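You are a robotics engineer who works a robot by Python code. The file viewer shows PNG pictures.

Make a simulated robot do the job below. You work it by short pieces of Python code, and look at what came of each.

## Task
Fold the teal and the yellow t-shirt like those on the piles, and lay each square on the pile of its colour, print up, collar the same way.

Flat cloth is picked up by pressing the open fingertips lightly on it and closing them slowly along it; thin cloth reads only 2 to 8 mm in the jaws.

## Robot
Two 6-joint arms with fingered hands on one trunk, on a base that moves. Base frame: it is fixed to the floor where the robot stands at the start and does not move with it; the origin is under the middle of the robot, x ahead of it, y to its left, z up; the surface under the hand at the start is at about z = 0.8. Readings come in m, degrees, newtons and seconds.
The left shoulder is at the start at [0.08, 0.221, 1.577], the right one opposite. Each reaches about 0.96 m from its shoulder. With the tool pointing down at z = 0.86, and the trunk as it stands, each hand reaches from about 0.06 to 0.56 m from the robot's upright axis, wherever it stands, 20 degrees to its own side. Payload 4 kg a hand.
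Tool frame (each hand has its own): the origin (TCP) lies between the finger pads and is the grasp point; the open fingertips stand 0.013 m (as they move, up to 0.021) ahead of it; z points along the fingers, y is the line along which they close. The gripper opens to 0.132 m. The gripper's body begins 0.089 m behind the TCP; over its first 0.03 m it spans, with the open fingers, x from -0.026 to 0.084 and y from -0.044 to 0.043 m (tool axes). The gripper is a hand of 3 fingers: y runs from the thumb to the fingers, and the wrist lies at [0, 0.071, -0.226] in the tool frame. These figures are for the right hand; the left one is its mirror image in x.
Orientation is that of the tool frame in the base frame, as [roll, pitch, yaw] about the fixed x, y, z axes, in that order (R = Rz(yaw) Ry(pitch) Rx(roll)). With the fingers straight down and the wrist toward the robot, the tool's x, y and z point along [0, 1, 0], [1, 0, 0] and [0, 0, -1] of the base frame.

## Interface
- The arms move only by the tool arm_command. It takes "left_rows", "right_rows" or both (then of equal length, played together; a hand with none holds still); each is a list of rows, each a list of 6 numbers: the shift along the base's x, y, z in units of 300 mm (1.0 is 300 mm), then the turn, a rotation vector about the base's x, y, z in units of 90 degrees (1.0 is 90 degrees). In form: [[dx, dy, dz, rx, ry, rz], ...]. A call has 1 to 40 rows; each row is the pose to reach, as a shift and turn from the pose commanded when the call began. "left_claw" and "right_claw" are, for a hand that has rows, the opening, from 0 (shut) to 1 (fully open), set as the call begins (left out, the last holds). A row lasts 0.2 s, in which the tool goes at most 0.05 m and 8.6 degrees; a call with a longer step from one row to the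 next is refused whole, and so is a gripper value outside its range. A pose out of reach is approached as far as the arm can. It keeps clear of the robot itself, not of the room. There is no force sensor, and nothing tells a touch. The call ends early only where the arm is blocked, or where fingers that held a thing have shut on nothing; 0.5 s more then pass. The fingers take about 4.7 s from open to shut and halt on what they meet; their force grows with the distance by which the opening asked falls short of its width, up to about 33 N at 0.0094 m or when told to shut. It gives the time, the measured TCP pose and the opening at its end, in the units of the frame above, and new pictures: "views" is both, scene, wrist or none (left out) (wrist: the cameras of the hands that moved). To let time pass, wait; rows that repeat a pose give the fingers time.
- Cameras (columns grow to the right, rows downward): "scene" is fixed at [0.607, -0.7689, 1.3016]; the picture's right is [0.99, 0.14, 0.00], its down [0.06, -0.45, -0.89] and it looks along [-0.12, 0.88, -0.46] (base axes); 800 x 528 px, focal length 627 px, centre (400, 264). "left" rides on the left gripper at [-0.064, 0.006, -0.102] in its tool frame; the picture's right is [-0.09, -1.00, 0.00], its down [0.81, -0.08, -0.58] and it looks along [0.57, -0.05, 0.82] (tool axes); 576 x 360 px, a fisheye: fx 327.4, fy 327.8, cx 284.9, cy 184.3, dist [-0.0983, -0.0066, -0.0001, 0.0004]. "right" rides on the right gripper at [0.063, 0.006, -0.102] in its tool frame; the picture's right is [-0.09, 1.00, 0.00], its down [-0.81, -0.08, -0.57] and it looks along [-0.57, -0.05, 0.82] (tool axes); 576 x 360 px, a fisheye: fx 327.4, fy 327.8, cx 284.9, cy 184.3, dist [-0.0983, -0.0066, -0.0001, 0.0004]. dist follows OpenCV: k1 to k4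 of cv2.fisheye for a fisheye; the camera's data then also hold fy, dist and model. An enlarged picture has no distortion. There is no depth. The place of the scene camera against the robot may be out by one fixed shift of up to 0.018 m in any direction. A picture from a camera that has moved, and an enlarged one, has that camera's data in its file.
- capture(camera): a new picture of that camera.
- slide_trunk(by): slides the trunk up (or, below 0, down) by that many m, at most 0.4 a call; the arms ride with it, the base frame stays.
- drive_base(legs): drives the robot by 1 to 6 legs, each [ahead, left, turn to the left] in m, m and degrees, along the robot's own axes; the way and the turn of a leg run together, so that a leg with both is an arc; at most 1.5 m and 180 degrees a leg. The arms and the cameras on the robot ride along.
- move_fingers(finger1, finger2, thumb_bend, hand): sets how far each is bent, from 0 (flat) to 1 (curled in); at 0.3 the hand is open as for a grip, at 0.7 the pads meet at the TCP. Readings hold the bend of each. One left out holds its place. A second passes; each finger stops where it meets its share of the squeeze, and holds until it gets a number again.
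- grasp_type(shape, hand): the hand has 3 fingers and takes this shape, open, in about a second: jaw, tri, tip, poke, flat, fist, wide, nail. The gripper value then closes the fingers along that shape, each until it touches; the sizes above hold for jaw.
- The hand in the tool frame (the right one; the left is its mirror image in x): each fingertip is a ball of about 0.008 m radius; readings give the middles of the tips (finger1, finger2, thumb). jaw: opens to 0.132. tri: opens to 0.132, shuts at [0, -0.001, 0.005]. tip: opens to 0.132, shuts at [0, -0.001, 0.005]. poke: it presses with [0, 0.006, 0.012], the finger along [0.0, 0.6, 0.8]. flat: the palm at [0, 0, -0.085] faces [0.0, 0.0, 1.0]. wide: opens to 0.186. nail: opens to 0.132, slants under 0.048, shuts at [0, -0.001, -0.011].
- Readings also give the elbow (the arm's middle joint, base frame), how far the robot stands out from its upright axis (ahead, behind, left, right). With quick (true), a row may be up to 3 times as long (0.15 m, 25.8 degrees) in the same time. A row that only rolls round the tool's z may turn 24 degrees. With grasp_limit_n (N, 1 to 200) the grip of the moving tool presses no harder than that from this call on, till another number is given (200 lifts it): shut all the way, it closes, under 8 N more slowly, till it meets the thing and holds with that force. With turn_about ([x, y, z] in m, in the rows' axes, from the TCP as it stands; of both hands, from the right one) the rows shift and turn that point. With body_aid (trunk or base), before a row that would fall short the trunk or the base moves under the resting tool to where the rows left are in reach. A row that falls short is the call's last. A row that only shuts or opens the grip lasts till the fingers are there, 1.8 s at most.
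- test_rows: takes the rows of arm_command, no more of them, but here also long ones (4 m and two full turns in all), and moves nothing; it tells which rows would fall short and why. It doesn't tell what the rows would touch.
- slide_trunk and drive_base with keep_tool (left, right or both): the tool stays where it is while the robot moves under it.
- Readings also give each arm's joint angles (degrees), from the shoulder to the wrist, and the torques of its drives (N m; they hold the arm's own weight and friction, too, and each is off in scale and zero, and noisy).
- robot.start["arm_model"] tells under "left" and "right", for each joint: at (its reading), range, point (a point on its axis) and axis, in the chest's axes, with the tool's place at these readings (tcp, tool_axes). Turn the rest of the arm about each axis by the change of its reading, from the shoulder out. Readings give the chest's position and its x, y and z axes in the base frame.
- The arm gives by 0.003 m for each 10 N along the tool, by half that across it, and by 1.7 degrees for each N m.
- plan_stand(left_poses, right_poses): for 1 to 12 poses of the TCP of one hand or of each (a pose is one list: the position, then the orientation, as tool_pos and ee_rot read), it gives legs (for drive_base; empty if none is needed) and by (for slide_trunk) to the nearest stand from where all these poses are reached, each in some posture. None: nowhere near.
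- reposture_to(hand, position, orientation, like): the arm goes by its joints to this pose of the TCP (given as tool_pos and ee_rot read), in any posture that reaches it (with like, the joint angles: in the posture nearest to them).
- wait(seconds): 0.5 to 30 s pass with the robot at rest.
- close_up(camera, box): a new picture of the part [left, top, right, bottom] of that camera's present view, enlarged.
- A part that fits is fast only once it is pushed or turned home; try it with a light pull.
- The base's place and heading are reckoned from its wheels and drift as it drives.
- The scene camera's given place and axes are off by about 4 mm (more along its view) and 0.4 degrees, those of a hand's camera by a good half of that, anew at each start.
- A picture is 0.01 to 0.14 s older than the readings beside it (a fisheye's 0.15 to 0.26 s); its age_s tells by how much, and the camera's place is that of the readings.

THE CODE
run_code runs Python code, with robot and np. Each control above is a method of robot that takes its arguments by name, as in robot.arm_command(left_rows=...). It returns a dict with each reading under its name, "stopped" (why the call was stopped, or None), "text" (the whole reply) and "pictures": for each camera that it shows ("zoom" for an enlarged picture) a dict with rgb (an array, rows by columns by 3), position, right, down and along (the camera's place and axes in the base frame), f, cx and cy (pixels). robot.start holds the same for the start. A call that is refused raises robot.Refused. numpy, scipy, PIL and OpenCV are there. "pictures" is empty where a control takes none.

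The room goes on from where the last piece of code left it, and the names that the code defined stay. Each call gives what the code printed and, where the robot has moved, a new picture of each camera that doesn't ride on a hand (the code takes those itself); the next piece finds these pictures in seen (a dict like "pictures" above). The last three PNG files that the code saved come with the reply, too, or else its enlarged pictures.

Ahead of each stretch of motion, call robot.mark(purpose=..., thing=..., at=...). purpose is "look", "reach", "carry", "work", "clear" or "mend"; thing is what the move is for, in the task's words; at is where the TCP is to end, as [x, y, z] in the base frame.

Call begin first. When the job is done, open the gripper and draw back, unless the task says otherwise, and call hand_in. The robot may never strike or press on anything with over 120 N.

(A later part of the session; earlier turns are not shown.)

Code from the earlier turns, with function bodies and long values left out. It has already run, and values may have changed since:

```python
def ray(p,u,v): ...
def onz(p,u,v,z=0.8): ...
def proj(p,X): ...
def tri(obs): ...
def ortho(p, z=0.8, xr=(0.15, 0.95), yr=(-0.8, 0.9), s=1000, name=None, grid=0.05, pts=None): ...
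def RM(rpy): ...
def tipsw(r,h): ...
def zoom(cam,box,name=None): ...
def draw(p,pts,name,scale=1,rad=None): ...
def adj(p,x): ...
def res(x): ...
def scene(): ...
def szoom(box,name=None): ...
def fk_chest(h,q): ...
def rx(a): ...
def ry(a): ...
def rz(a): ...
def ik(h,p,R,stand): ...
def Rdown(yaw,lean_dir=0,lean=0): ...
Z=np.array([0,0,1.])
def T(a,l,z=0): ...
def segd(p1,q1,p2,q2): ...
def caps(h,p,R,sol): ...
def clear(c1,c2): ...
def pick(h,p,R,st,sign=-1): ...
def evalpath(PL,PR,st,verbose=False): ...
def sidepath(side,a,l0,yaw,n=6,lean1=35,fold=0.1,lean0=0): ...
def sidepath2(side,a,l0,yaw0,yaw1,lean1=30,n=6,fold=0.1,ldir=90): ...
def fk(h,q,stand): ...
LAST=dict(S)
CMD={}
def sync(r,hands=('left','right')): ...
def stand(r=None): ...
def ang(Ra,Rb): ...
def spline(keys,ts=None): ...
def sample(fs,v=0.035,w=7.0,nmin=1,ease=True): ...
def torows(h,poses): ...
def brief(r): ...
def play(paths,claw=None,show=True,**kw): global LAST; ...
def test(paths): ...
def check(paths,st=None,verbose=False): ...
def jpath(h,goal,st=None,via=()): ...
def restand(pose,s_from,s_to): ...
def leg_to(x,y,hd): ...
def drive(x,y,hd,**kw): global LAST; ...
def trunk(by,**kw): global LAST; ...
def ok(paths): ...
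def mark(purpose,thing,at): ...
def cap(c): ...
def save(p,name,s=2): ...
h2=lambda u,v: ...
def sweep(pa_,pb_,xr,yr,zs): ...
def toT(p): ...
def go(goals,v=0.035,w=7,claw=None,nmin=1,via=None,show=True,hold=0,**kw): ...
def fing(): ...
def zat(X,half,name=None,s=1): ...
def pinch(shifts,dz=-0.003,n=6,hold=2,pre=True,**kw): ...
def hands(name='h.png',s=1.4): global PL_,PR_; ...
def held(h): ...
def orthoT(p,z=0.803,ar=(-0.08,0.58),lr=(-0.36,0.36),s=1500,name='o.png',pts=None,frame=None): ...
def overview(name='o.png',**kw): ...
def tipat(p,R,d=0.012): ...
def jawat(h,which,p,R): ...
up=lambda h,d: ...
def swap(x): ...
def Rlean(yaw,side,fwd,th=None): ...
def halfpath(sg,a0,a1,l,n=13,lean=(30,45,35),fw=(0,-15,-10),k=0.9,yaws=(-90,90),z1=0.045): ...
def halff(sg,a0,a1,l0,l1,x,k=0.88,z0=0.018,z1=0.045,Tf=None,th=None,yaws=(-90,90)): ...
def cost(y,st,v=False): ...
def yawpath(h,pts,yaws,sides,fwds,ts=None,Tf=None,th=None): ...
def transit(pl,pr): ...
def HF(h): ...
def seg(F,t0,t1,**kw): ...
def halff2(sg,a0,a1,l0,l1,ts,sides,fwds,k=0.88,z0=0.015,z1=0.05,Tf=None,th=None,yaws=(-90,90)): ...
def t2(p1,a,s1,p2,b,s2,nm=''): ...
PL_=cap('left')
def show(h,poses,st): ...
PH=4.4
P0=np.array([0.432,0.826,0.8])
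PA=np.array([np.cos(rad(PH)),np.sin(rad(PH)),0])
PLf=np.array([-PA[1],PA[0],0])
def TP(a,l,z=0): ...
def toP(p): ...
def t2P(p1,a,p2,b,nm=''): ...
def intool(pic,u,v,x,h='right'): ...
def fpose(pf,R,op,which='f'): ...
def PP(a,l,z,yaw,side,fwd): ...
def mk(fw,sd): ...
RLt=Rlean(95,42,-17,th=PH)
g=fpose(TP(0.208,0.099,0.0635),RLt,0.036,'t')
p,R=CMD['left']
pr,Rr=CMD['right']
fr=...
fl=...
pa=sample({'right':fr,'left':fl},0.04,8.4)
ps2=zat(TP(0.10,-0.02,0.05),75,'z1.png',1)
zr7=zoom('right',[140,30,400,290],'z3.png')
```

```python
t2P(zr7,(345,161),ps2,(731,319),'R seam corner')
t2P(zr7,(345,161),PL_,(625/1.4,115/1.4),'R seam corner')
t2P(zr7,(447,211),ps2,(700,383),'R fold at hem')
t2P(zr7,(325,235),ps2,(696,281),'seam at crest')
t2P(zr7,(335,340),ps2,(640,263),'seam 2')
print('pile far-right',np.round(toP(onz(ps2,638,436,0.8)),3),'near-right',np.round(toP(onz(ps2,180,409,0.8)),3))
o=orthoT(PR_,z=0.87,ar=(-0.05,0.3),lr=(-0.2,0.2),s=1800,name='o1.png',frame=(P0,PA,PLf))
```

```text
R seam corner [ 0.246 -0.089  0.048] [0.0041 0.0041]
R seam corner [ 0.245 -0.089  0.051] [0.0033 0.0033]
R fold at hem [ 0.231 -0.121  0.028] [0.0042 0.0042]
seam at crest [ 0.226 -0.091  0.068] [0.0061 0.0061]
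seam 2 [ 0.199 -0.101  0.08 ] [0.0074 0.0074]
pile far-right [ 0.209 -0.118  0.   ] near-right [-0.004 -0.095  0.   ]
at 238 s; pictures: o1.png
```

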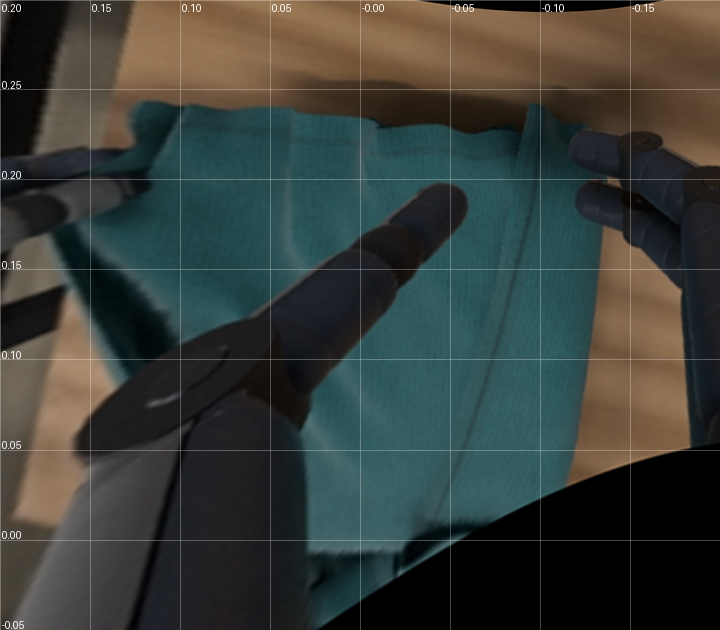

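```python
mark('mend','teal t-shirt: centre the hem on the pile',TP(0.20,0.145,0.078))
go({'left':PP(0.20,0.145,0.078,92,36,-15)},v=0.01,nmin=4)
print(held('left'))
hands(); ps2=zat(TP(0.10,-0.02,0.05),75,'z1.png',1)
o=orthoT(PR_,z=0.87,ar=(-0.05,0.3),lr=(-0.2,0.2),s=1800,name='o1.png',frame=(P0,PA,PLf))
```

```text
t 239.3 stopped None base [0.0893, 0.7806, 4.7] chest z 1.4698
  left [0.6202, 0.9857, 0.8776] [-143.2, 12.6, -169.0] w 0.0095 err mm [-0.1, -0.2, -0.4] 0.5 q [17.3, 10.4, 0.0, 70.0, 75.9, -95.7, 65.8]
  right [0.655, 0.7283, 0.9342] [-161.0, -17.1, 6.5] w 0.0357 err mm [-0.2, 0.5, -0.8] 0.3 q [2.3, 7.3, 0.0, 91.5, 60.0, -89.1, 80.8]
0.0112
at 240 s; pictures: scene, h.png, z1.png, o1.png
```

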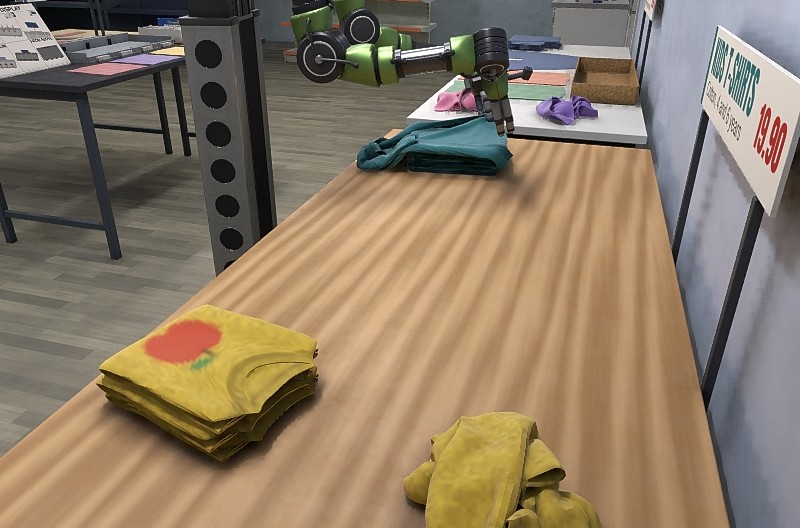

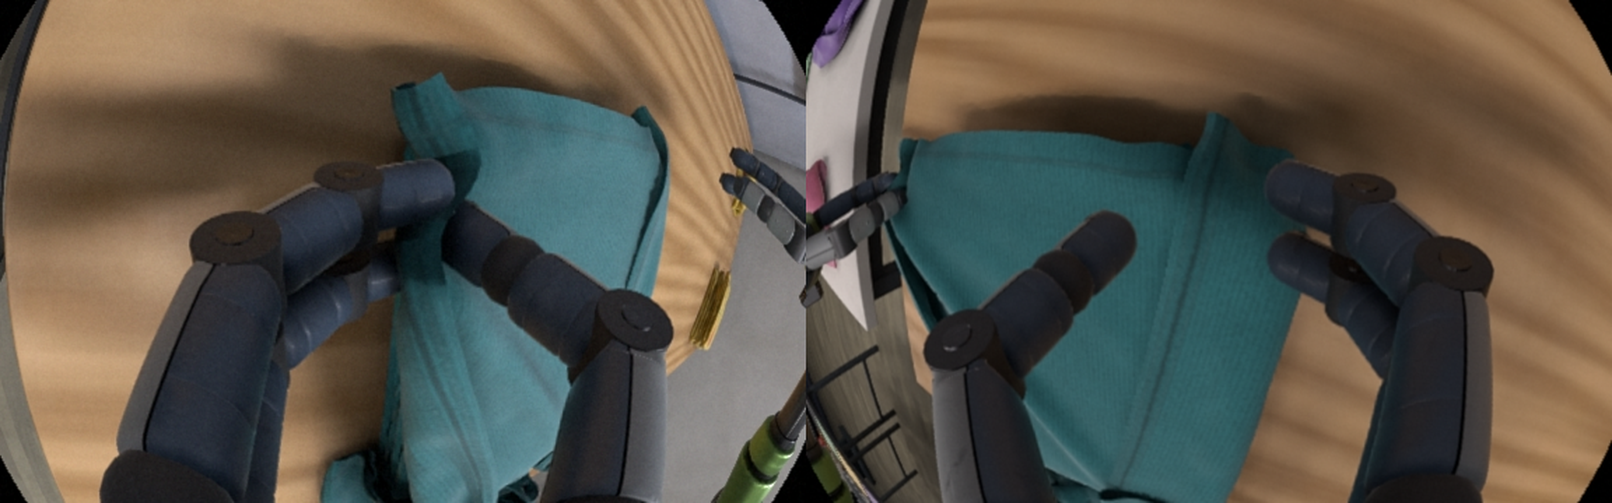

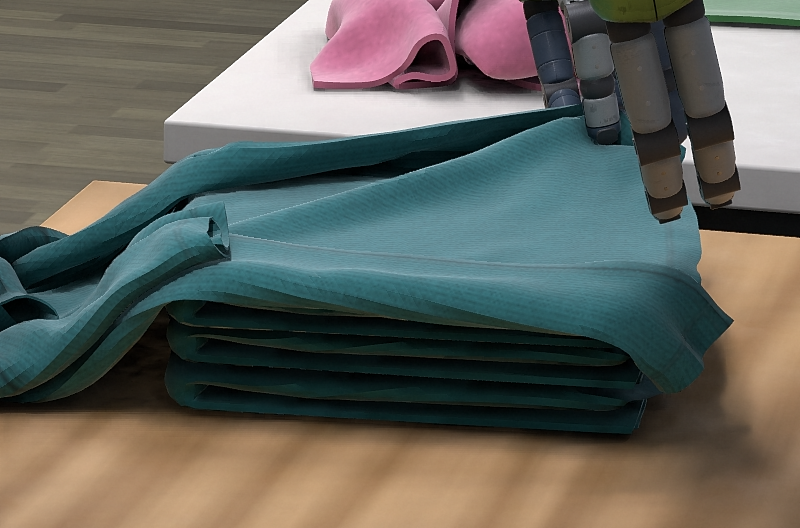

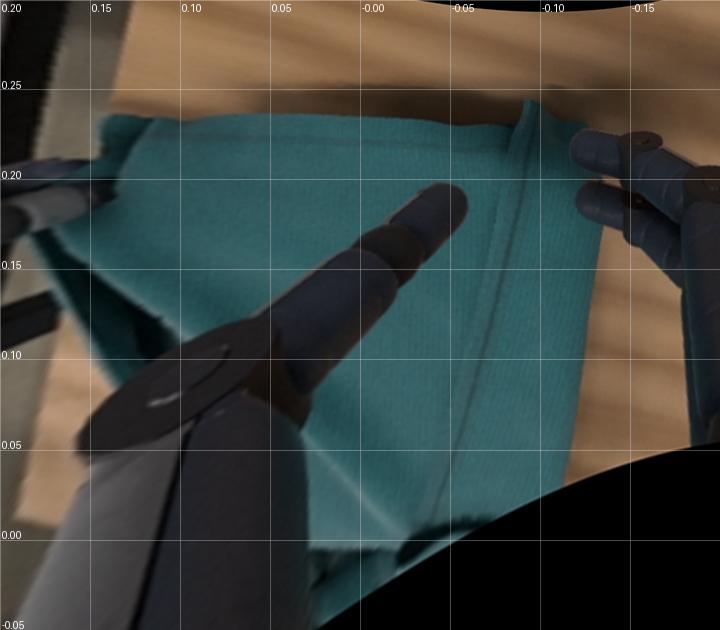

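```python
mark('mend','teal t-shirt: centre the hem on the pile',TP(0.18,0.168,0.074))
go({'left':PP(0.182,0.166,0.074,92,36,-15)},v=0.01,nmin=4)
print(held('left'))
hands(); ps2=zat(TP(0.10,-0.02,0.05),75,'z1.png',1)
o=orthoT(PR_,z=0.87,ar=(-0.05,0.3),lr=(-0.2,0.2),s=1800,name='o1.png',frame=(P0,PA,PLf))
```

```text
t 240.9 stopped None base [0.0893, 0.7806, 4.7] chest z 1.4698
  left [0.6002, 1.005, 0.8741] [-143.2, 12.6, -169.4] w 0.0095 err mm [-0.5, -0.5, 0.1] 0.4 q [20.7, 9.0, 0.0, 71.3, 75.2, -99.2, 64.6]
  right [0.6549, 0.7283, 0.9343] [-161.0, -17.1, 6.5] w 0.0357 err mm [-0.3, 0.5, -0.7] 0.3 q [2.3, 7.3, 0.0, 91.5, 60.0, -89.1, 80.8]
0.0112
at 241 s; pictures: scene, h.png, z1.png, o1.png
```

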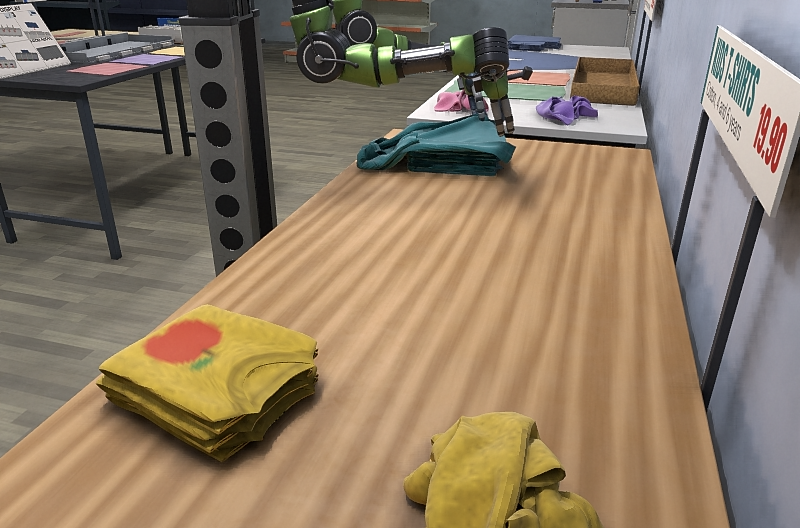

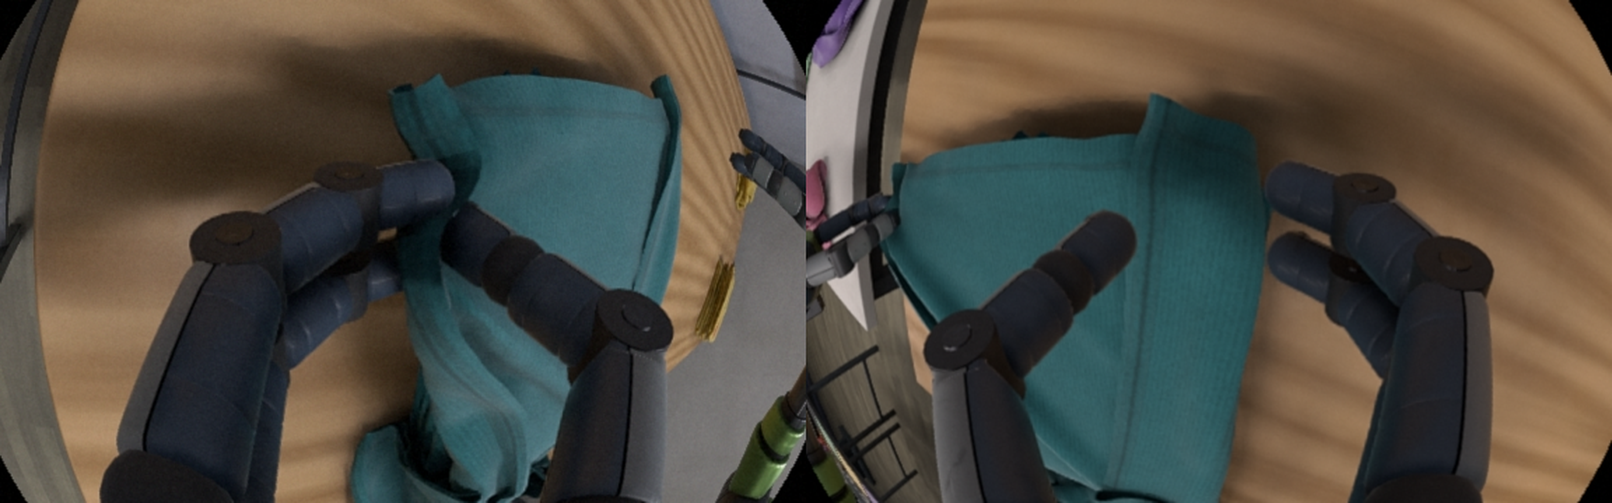

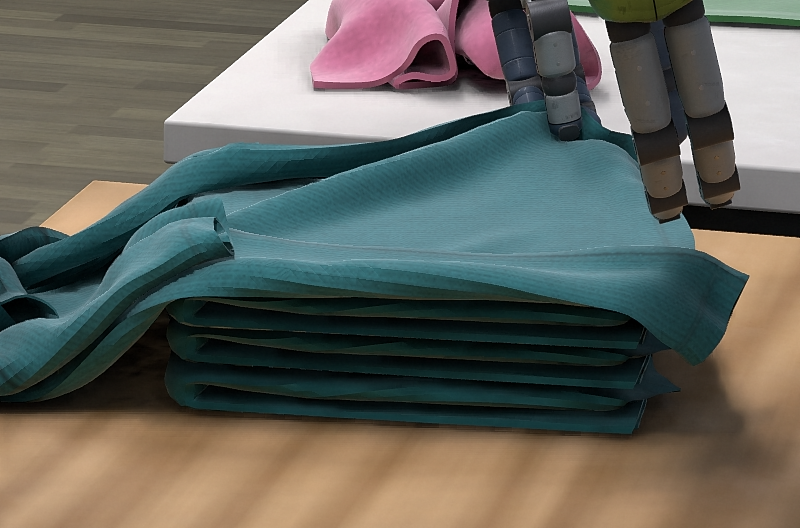

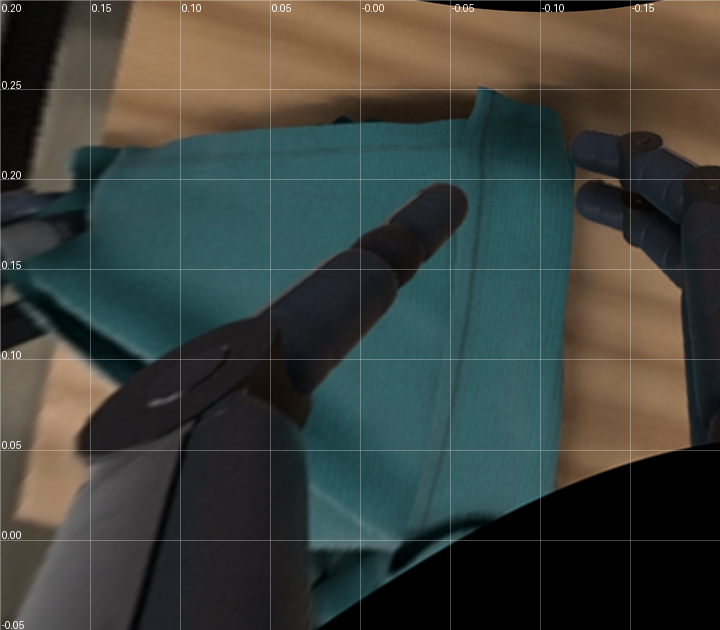

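```python
fl=yawpath('left',[CMD['left'][0],TP(0.195,0.14,0.112),TP(0.203,0.088,0.132),TP(0.205,0.04,0.115),TP(0.205,0.014,0.088)],[92,92,92,92,92],[36,22,4,-12,-20],[-15,-15,-15,-15,-15],th=PH)
fr=yawpath('right',[CMD['right'][0],TP(0.13,-0.125,0.18),TP(0.03,-0.12,0.19)],[-85,-80,-75],[-20,-20,-20],[-16,-18,-20],th=PH)
pa=sample({'right':fr,'left':fl},0.025,7)
print(len(pa['left']),check(pa)); assert ok(pa)
mark('mend','teal t-shirt: fold the left hem flap in',pa['left'][-1][0])
play(pa); print(held('left'))
hands(); ps2=zat(TP(0.06,-0.02,0.05),90,'z1.png',1)
o=orthoT(PR_,z=0.85,ar=(-0.2,0.2),lr=(-0.2,0.2),s=1800,name='o1.png',frame=(P0,PA,PLf))
```

```text
11 (np.float64(15.3), np.float64(0.074), np.float64(8.3))
t 243.7 stopped None base [0.0893, 0.7806, 4.7] chest z 1.4698
  left [0.6343, 0.855, 0.8878] [159.8, 15.2, -176.2] w 0.0091 err mm [-1.0, -0.7, -0.2] 0.4 q [-26.0, 11.3, 0.0, 86.2, 12.1, -75.7, 111.5]
  right [0.4711, 0.7081, 0.9894] [-164.9, -23.9, 16.1] w 0.0357 err mm [-0.0, -0.6, -0.6] 0.3 q [4.8, -20.3, 0.0, 127.9, 59.7, -99.4, 76.5]
0.0112
at 244 s; pictures: scene, h.png, z1.png, o1.png
```

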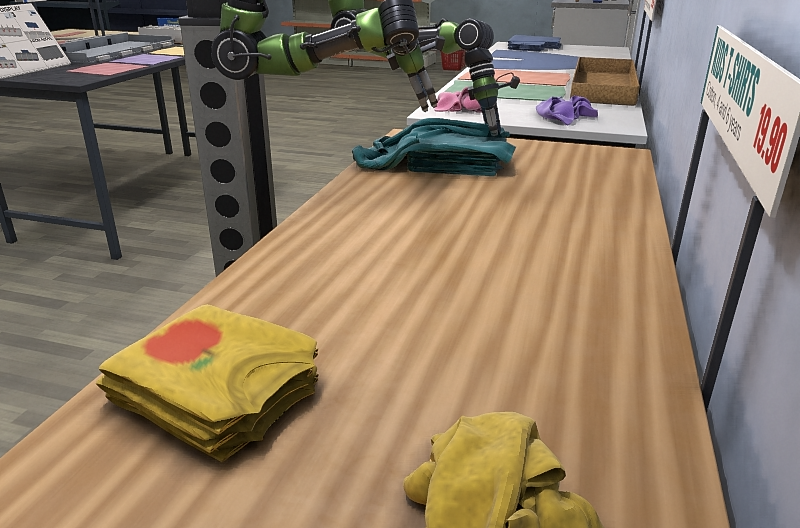

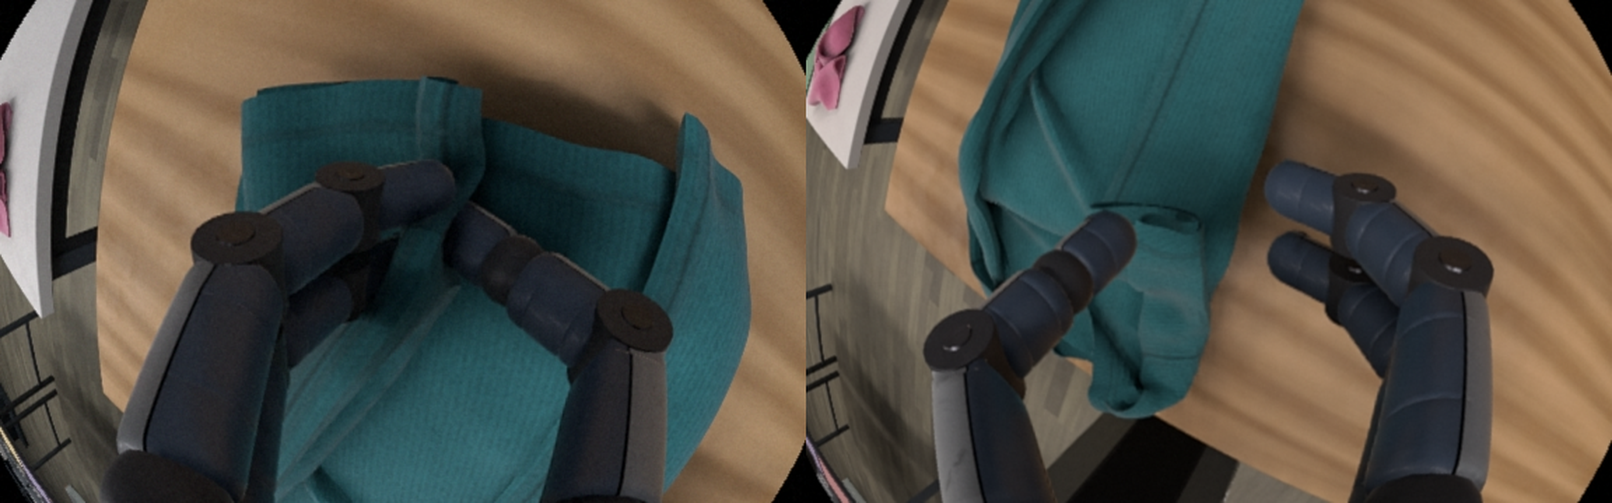

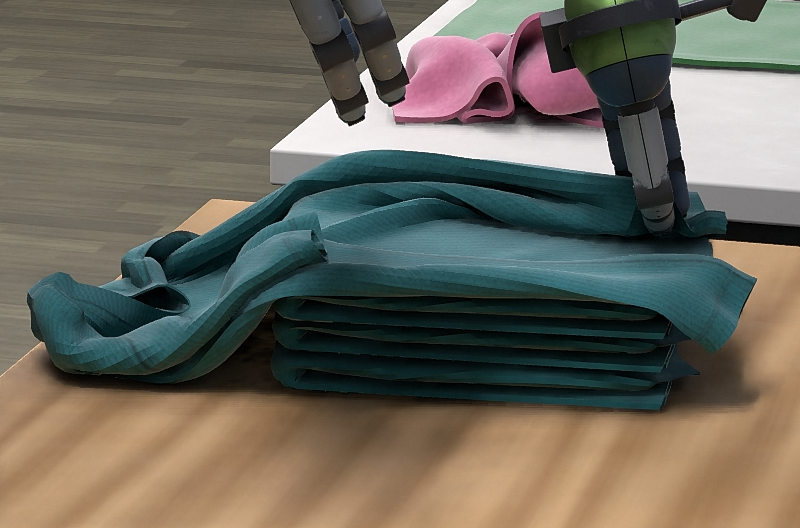

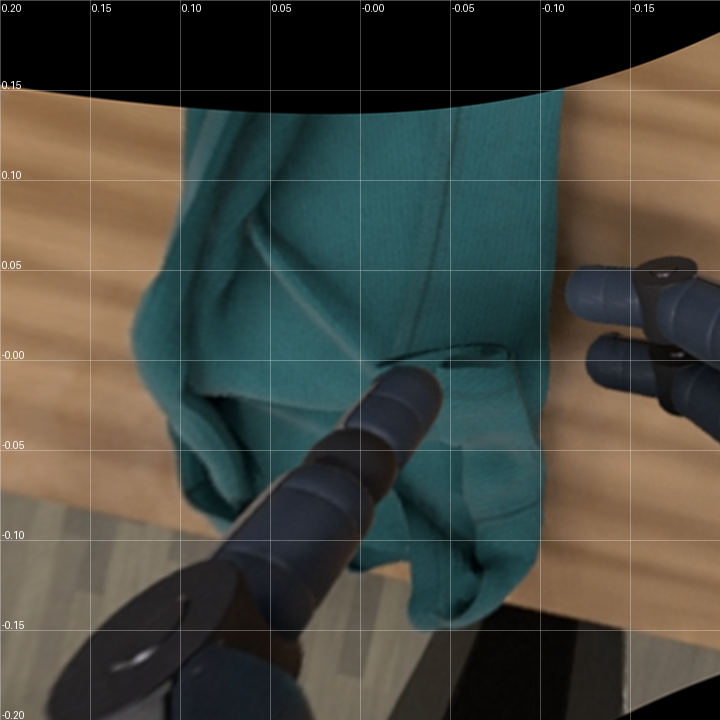

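```python
o=orthoT(PL_,z=0.872,ar=(0.05,0.3),lr=(-0.2,0.2),s=2400,name='o1.png',frame=(P0,PA,PLf))
print(np.round(toP(PL_['position']),3))
```

```text
[ 0.239 -0.016  0.199]
at 244 s; pictures: o1.png
```

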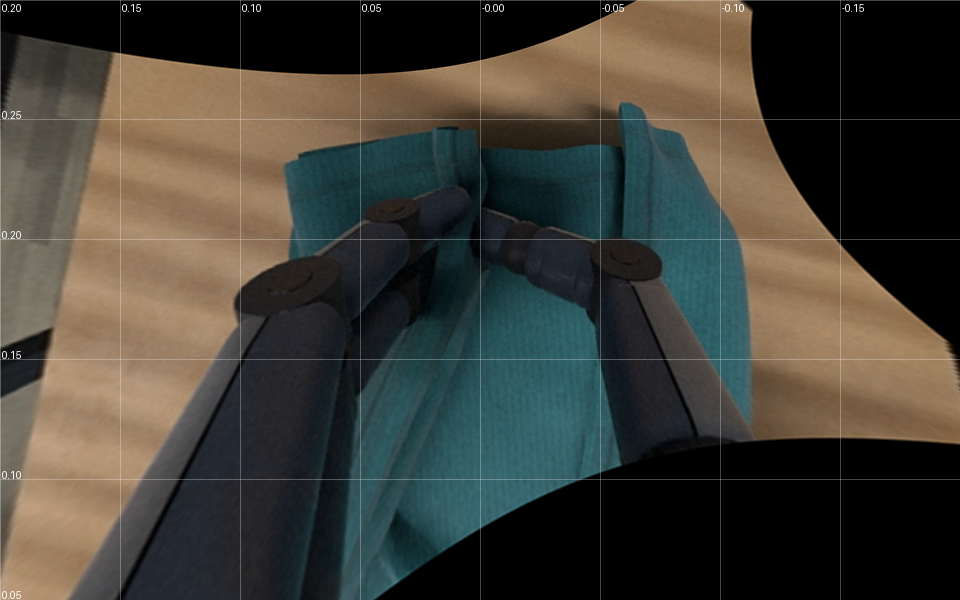

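```python
pl,Rl=CMD['left']
fl=yawpath('left',[pl,pl+Z*0.02-PLf*0.004,TP(0.17,0.04,0.16),TP(0.08,0.11,0.18),TP(0.02,0.135,0.15)],[92,92,90,88,85],[-20,-18,-5,12,22],[-15,-15,-15,-16,-16],ts=[0,0.15,0.42,0.75,1],th=PH)
pa=sample({'left':fl},0.03,7); pa['left']=[(pl+Z*0.002,Rl),(pl+Z*0.004,Rl)]+pa['left']
pb=dict(pa); pb['right']=[CMD['right']]*len(pa['left'])
print(len(pa['left']),check(pb)); assert ok(pa)
mark('mend','teal t-shirt: left sleeve',pa['left'][-1][0])
play(pa,claw={'left':0.04})
hands(); zl10=zoom('left',[190,20,490,320],'z2.png'); zr8=zoom('right',[80,40,380,340],'z3.png')
```

```text
13 (np.float64(10.3), np.float64(0.081), np.float64(7.2))
t 247.0 stopped None base [0.0893, 0.7806, 4.7] chest z 1.4698
  left [0.4408, 0.9617, 0.9504] [-159.0, 17.2, -177.3] w 0.0407 err mm [-0.8, -0.4, 0.4] 0.3 q [19.0, -19.8, 0.0, 120.1, 63.9, -105.1, 74.4]
  right [0.4711, 0.7083, 0.9896] [-164.9, -23.9, 16.1] w 0.0357 err mm [-0.0, -0.4, -0.4] 0.3 q [4.8, -20.2, 0.0, 127.8, 59.8, -99.4, 76.5]
at 247 s; pictures: scene, h.png, z2.png, z3.png
```

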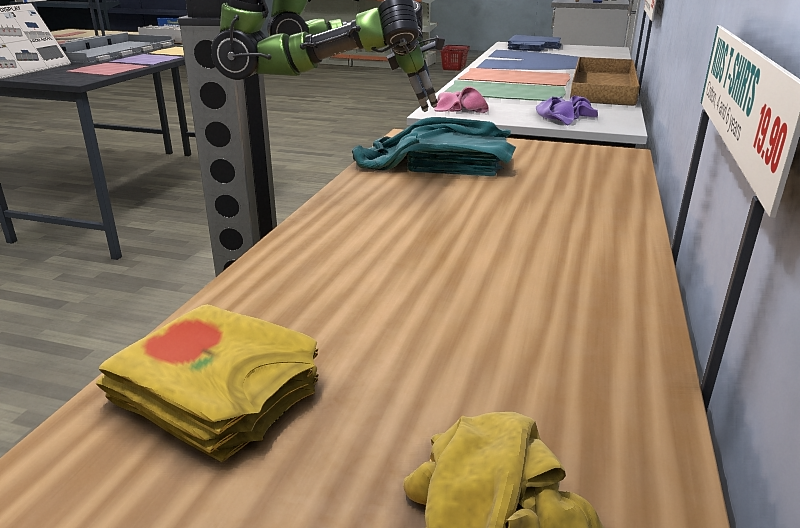

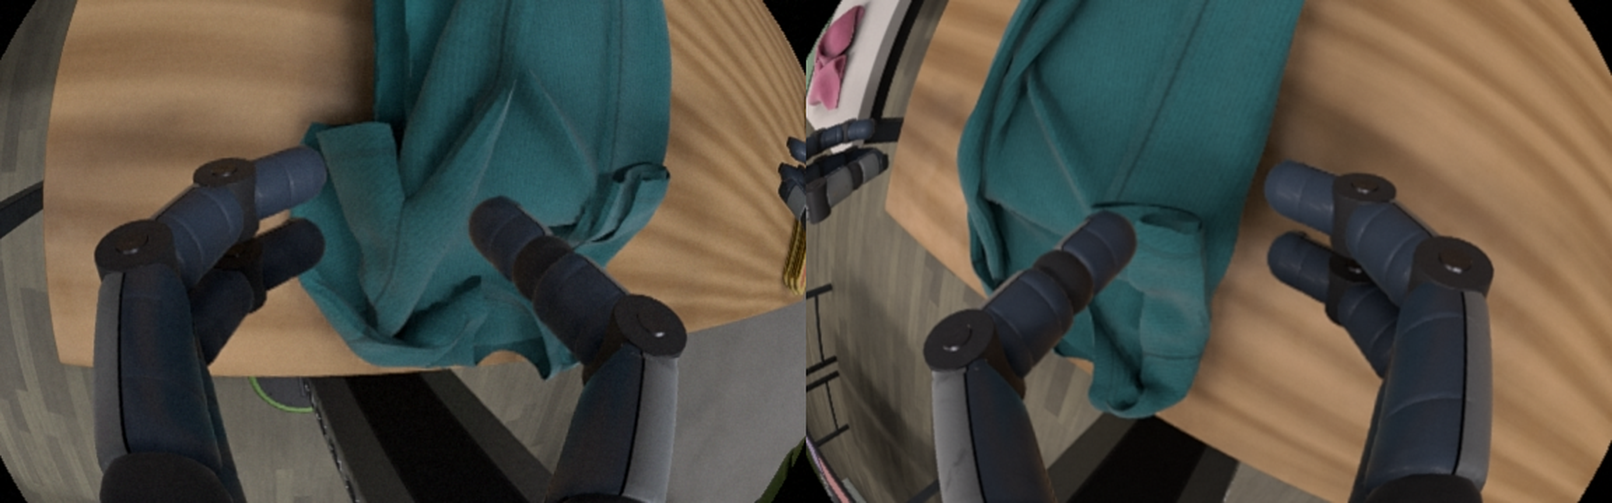

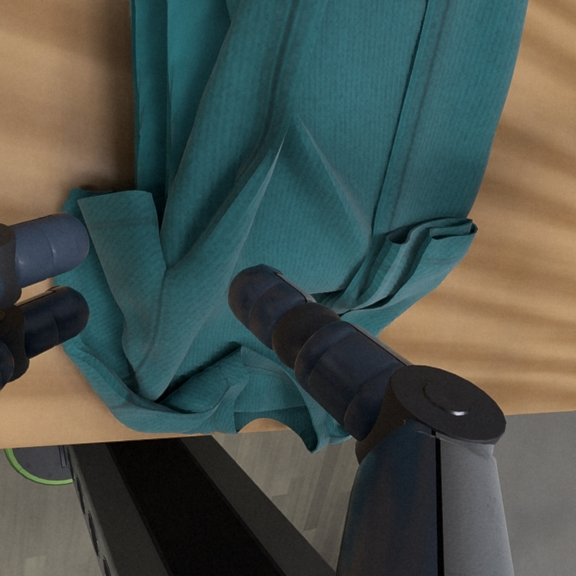

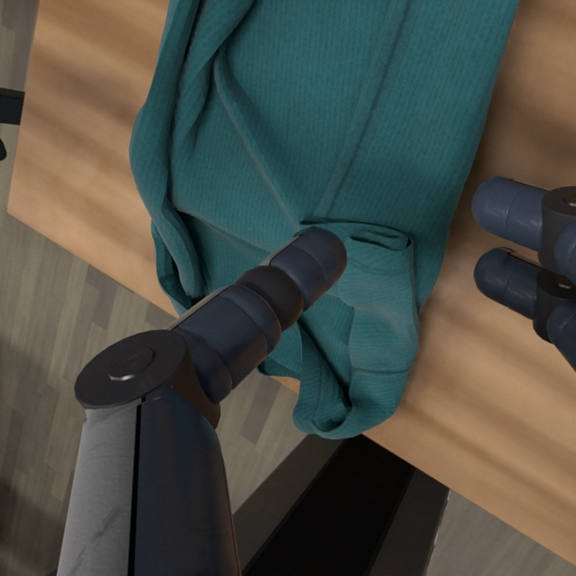

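```python
zl11=zoom('left',[200,70,400,270],'z2.png')
o=orthoT(PL_,z=0.84,ar=(-0.2,0.17),lr=(-0.2,0.2),s=2200,name='o1.png',frame=(P0,PA,PLf))
ps3=zat(TP(0.06,-0.02,0.05),90,'z1.png',1)
print(np.round(toP(PL_['position']),3))
```

```text
[0.054 0.176 0.259]
at 247 s; pictures: z2.png, o1.png, z1.png
```

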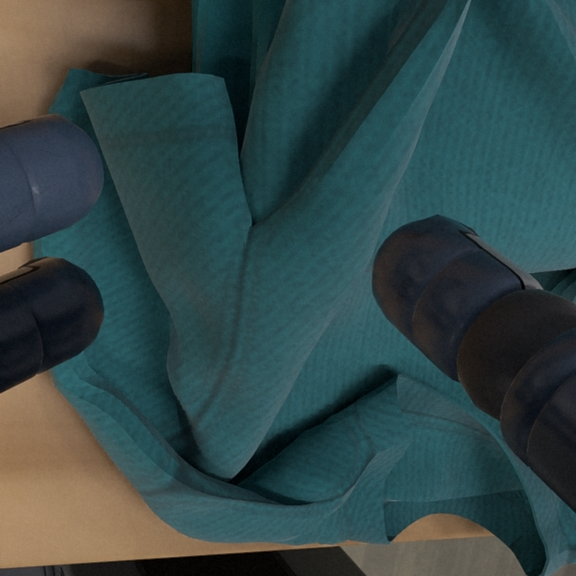

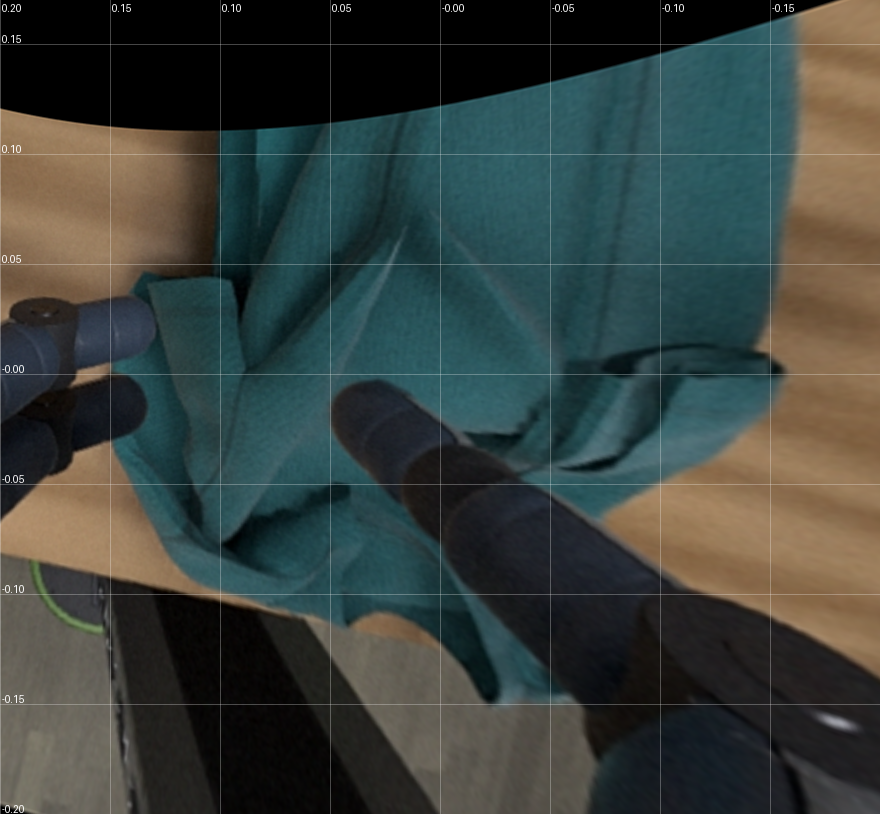

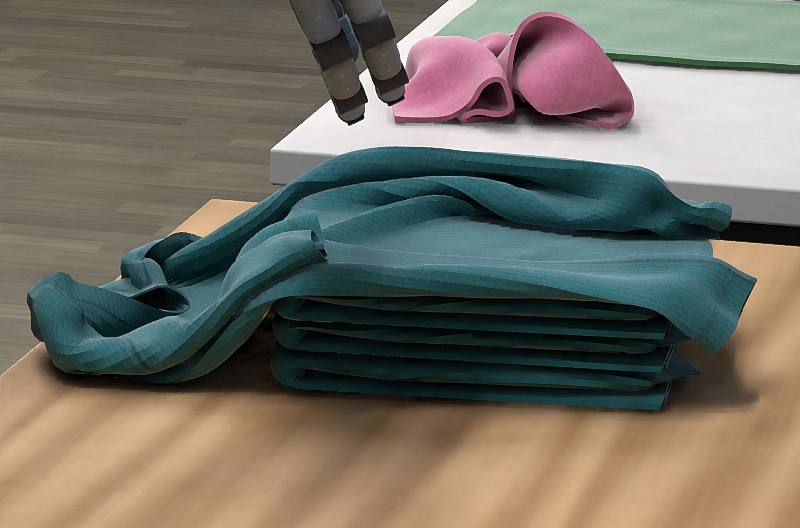

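```python
go({'left':PP(0.02,0.158,0.105,88,28,-14)},v=0.02,claw={'left':0.05})
zl12=zoom('left',[210,50,450,290],'z2.png'); hands()
```

```text
t 248.3 stopped None base [0.0893, 0.7806, 4.7] chest z 1.4698
  left [0.4395, 0.9853, 0.9054] [-152.3, 14.0, -174.1] w 0.0498 err mm [-0.3, 0.2, 0.4] 0.6 q [26.8, -16.2, 0.0, 107.3, 67.5, -109.0, 68.4]
  right [0.4712, 0.7085, 0.9896] [-164.9, -23.8, 16.2] w 0.0357 err mm [0.1, -0.2, -0.4] 0.4 q [4.8, -20.2, 0.0, 127.8, 59.8, -99.4, 76.5]
at 248 s; pictures: scene, z2.png, h.png
```

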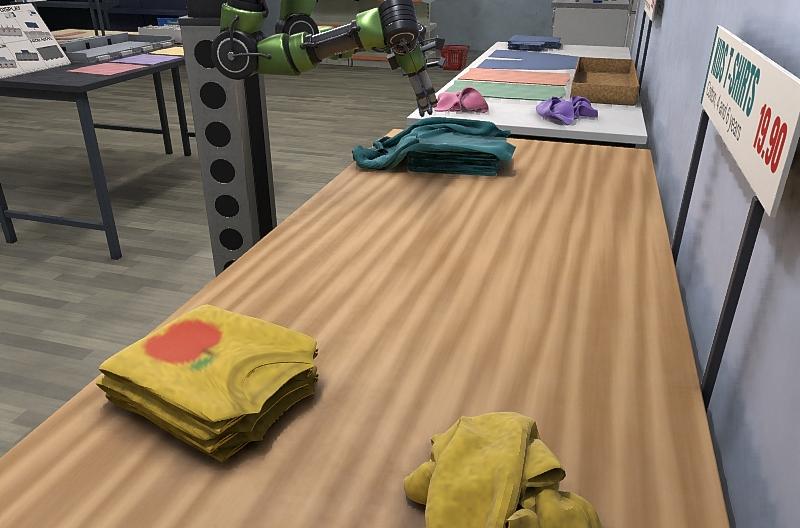

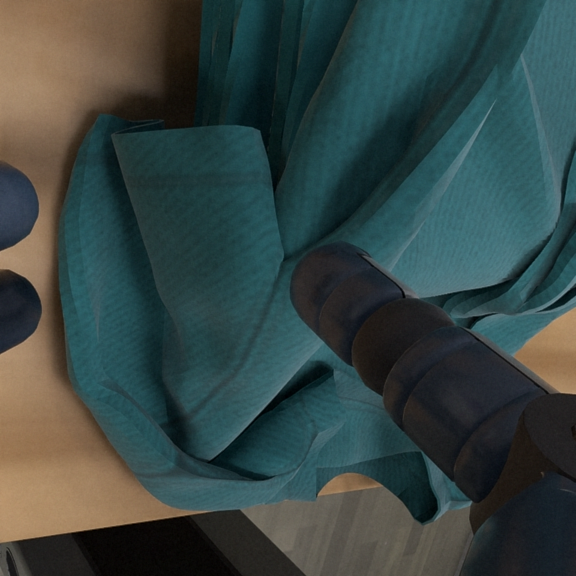

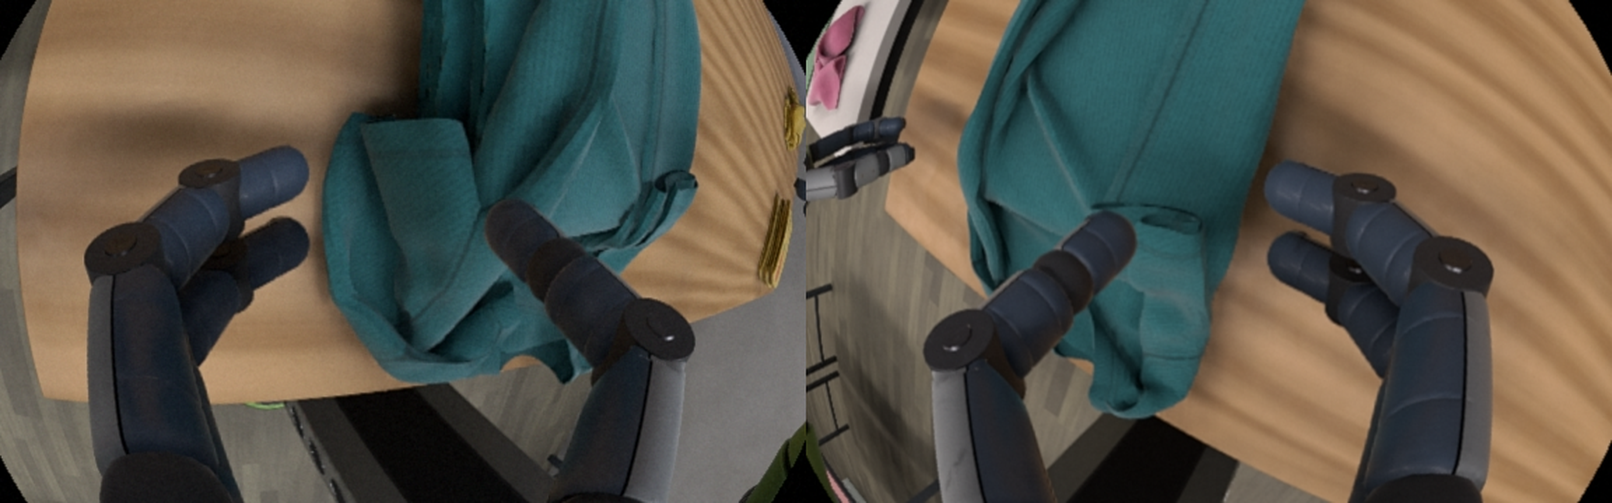

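```python
for nm,a,b in (('cuff top corner',(103,113),(72,68)),('pleat corner',(112,135),(80,91)),('underarm corner',(259,130),(223,78)),('inner pleat',(162,121),(146,74)),('armpit',(283,260),(252,226)),('pleat bottom',(210,462),(232,480)),('neck tip',(333,368),(398,375)),('neck2',(318,498),(386,541)),('shoulder?',(338,428),(385,452)),('ripple',(497,98),(470,0))):
    t2P(zl12,a,zl11,b,nm)
for q in ((57,260),(70,380),(160,500),(100,113)):
    print(q,[np.round(toP(onz(zl12,*q,z)),3)[:2].tolist() for z in (0.80,0.81,0.82,0.84)])
print('pile left edge',[np.round(toP(onz(zl12,*q,0.8)),3)[:2].tolist() for q in ((196,120),(202,0))])
```

```text
cuff top corner [0.045 0.127 0.003] [0.0001 0.0001]
pleat corner [0.039 0.127 0.009] [0. 0.]
underarm corner [0.042 0.098 0.049] [0.0002 0.0002]
inner pleat [0.042 0.105 0.002] [0. 0.]
armpit [0.007 0.097 0.063] [0.0002 0.0002]
pleat bottom [-0.093  0.09   0.015] [0.0003 0.0003]
neck tip [-0.07   0.019  0.007] [0.0004 0.0004]
neck2 [-0.133  0.028  0.016] [0.0007 0.0007]
shoulder? [-0.081  0.042  0.037] [0.0017 0.0017]
ripple [0.055 0.058 0.095] [0.0026 0.0026]
(57, 260) [[-0.002, 0.145], [0.001, 0.148], [0.004, 0.152], [0.01, 0.158]]
(70, 380) [[-0.049, 0.143], [-0.044, 0.146], [-0.039, 0.15], [-0.028, 0.156]]
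(160, 500) [[-0.117, 0.105], [-0.108, 0.11], [-0.1, 0.116], [-0.083, 0.126]]
(100, 113) [[0.045, 0.127], [0.046, 0.131], [0.047, 0.135], [0.048, 0.144]]
pile left edge [[0.042, 0.09], [0.08, 0.089]]
at 248 s; pictures: none, as the robot has not moved
```

```python
Rs=Rlean(82,20,-8,th=PH)
g=fpose(TP(0.022,0.158,0.0105),Rs,0.028)
print('thumb',np.round(toP(g[0]+g[1]@[0,-0.023,0.004]),3),[np.round(toP(g[0]+g[1]@[x,0.022,0.005]),3).tolist() for x in (-0.012,0.012)],evalpath([g],None,stand()))
mark('mend','teal t-shirt: left sleeve',g[0])
go({'left':g},v=0.02,claw={'left':0.028},via={'left':[(g[0]+Z*0.03+PLf*0.008,Rs)]})
hands()
```

```text
thumb [0.015 0.116 0.026] [[0.034, 0.157, 0.013], [0.01, 0.159, 0.008]] (np.float64(15.1), 1, 0)
t 250.0 stopped None base [0.0893, 0.7806, 4.7] chest z 1.4698
  left [0.438, 0.9664, 0.8232] [-161.2, 10.0, 178.4] w 0.0277 err mm [-1.0, 0.3, 1.0] 0.6 q [16.8, -14.0, 0.0, 95.9, 56.7, -100.3, 62.4]
  right [0.471, 0.7087, 0.9896] [-164.9, -23.9, 16.1] w 0.0357 err mm [-0.1, 0.0, -0.4] 0.3 q [4.8, -20.2, 0.0, 127.8, 59.8, -99.4, 76.5]
at 250 s; pictures: scene, h.png
```

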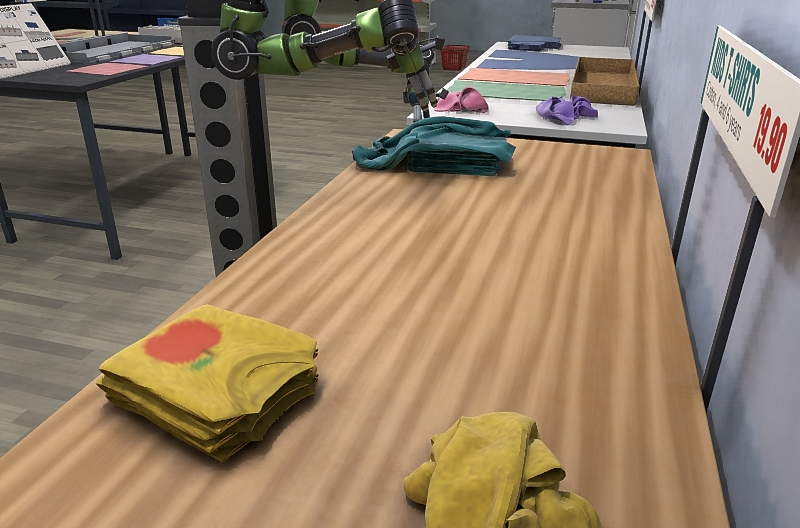

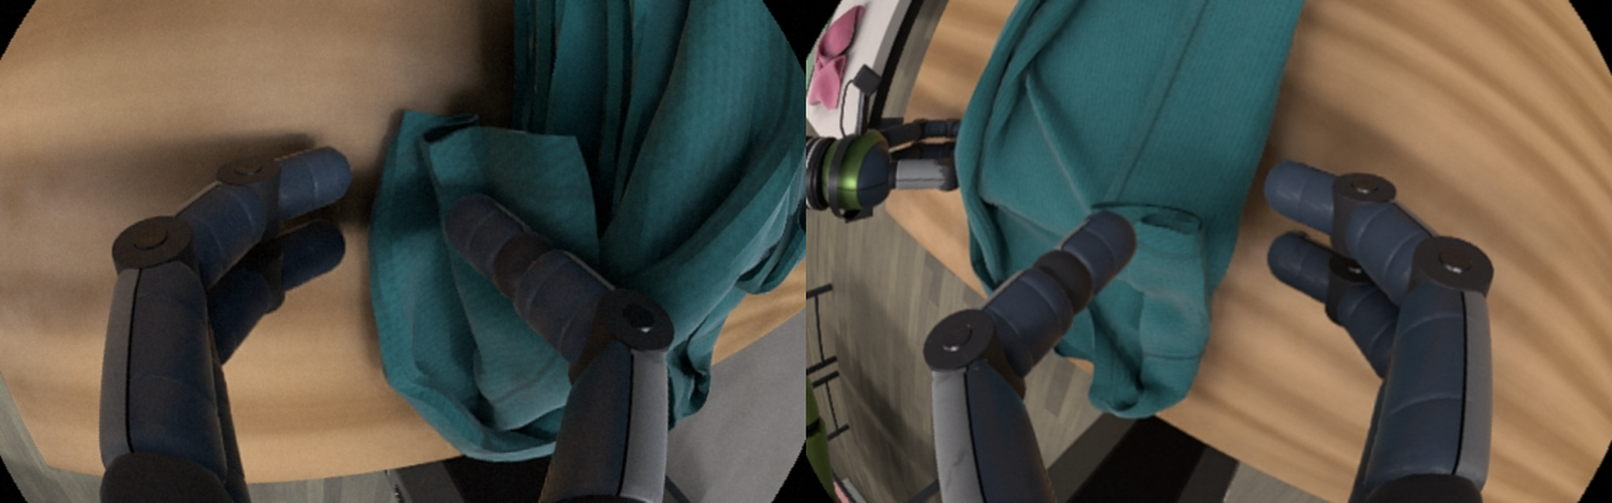

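```python
p,R=CMD['left']
f=spline([CMD['left'],PP(0.018,0.127,0.0155,82,8,-6)])
pa={'left':[f(min(i/5,1)) for i in range(1,9)]}
print([round(float(toP(q[0]+q[1]@[0.012,max(0.022-0.0028*(i+1),0.008),0.005])[2]),4) for i,q in enumerate(pa['left'])])
play(pa,claw={'left':0}); print(held('left'))
hands()
```

```text
[0.0087, 0.0088, 0.0088, 0.0086, 0.0081, 0.0081, 0.0081, 0.0081]
t 252.2 stopped None base [0.0894, 0.7805, 4.7] chest z 1.4697
  left [0.4396, 0.954, 0.8163] [-173.0, 7.0, 177.1] w 0.0 err mm [-0.6, -0.0, 0.8] 0.3 q [5.5, -15.5, 0.0, 100.4, 46.9, -91.4, 72.3]
  right [0.4712, 0.7083, 0.9895] [-164.9, -23.8, 16.2] w 0.0357 err mm [0.1, -0.4, -0.5] 0.4 q [4.8, -20.2, 0.0, 127.8, 59.8, -99.4, 76.6]
-0.015
at 252 s; pictures: scene, h.png
```

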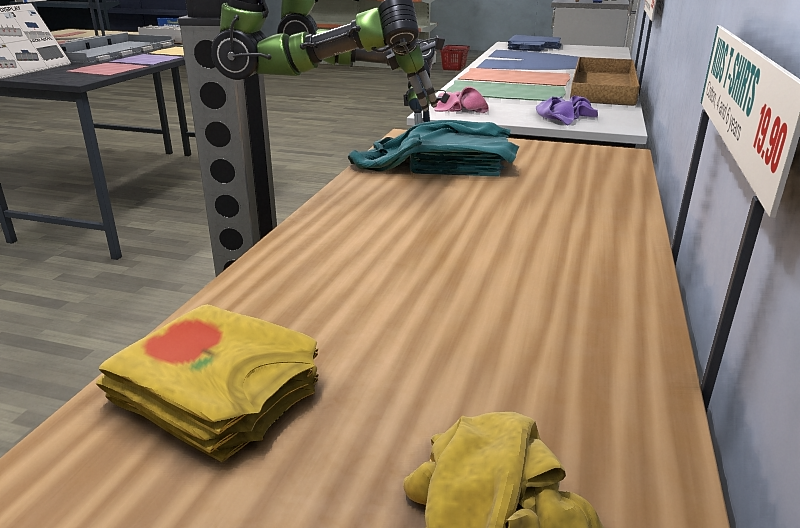

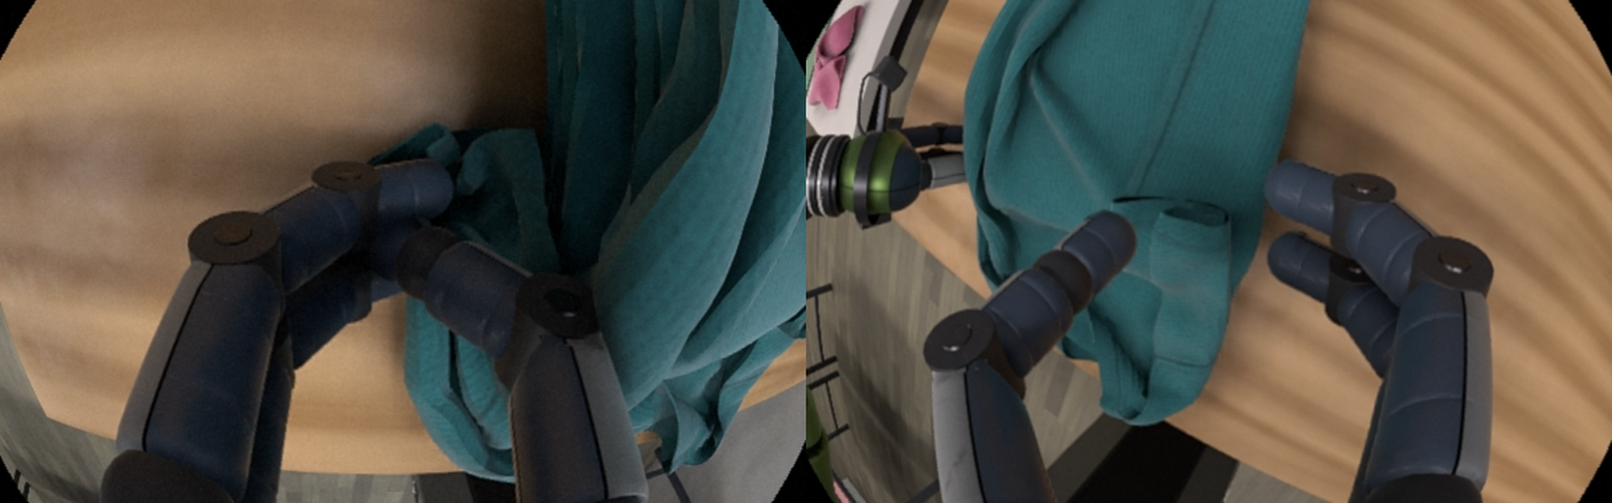

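```python
ps4=zat(TP(0.06,-0.02,0.05),90,'z1.png',1)
print([np.round(toP(x),3) for x in tipsw(LAST,'left')],LAST['left_bend'])
z=zoom('left',[200,40,440,280],'z2.png')
print('pile left edge',[np.round(toP(onz(PL_,u/1.4,v/1.4,0.8)),3)[:2].tolist() for u,v in ((546,5),(546,120))])
```

```text
[array([0.028, 0.119, 0.018]), array([0.005, 0.122, 0.015]), array([0.019, 0.136, 0.019])] [0.77, 0.77, 0.72]
pile left edge [[0.08, 0.078], [0.043, 0.079]]
at 252 s; pictures: z1.png, z2.png
```

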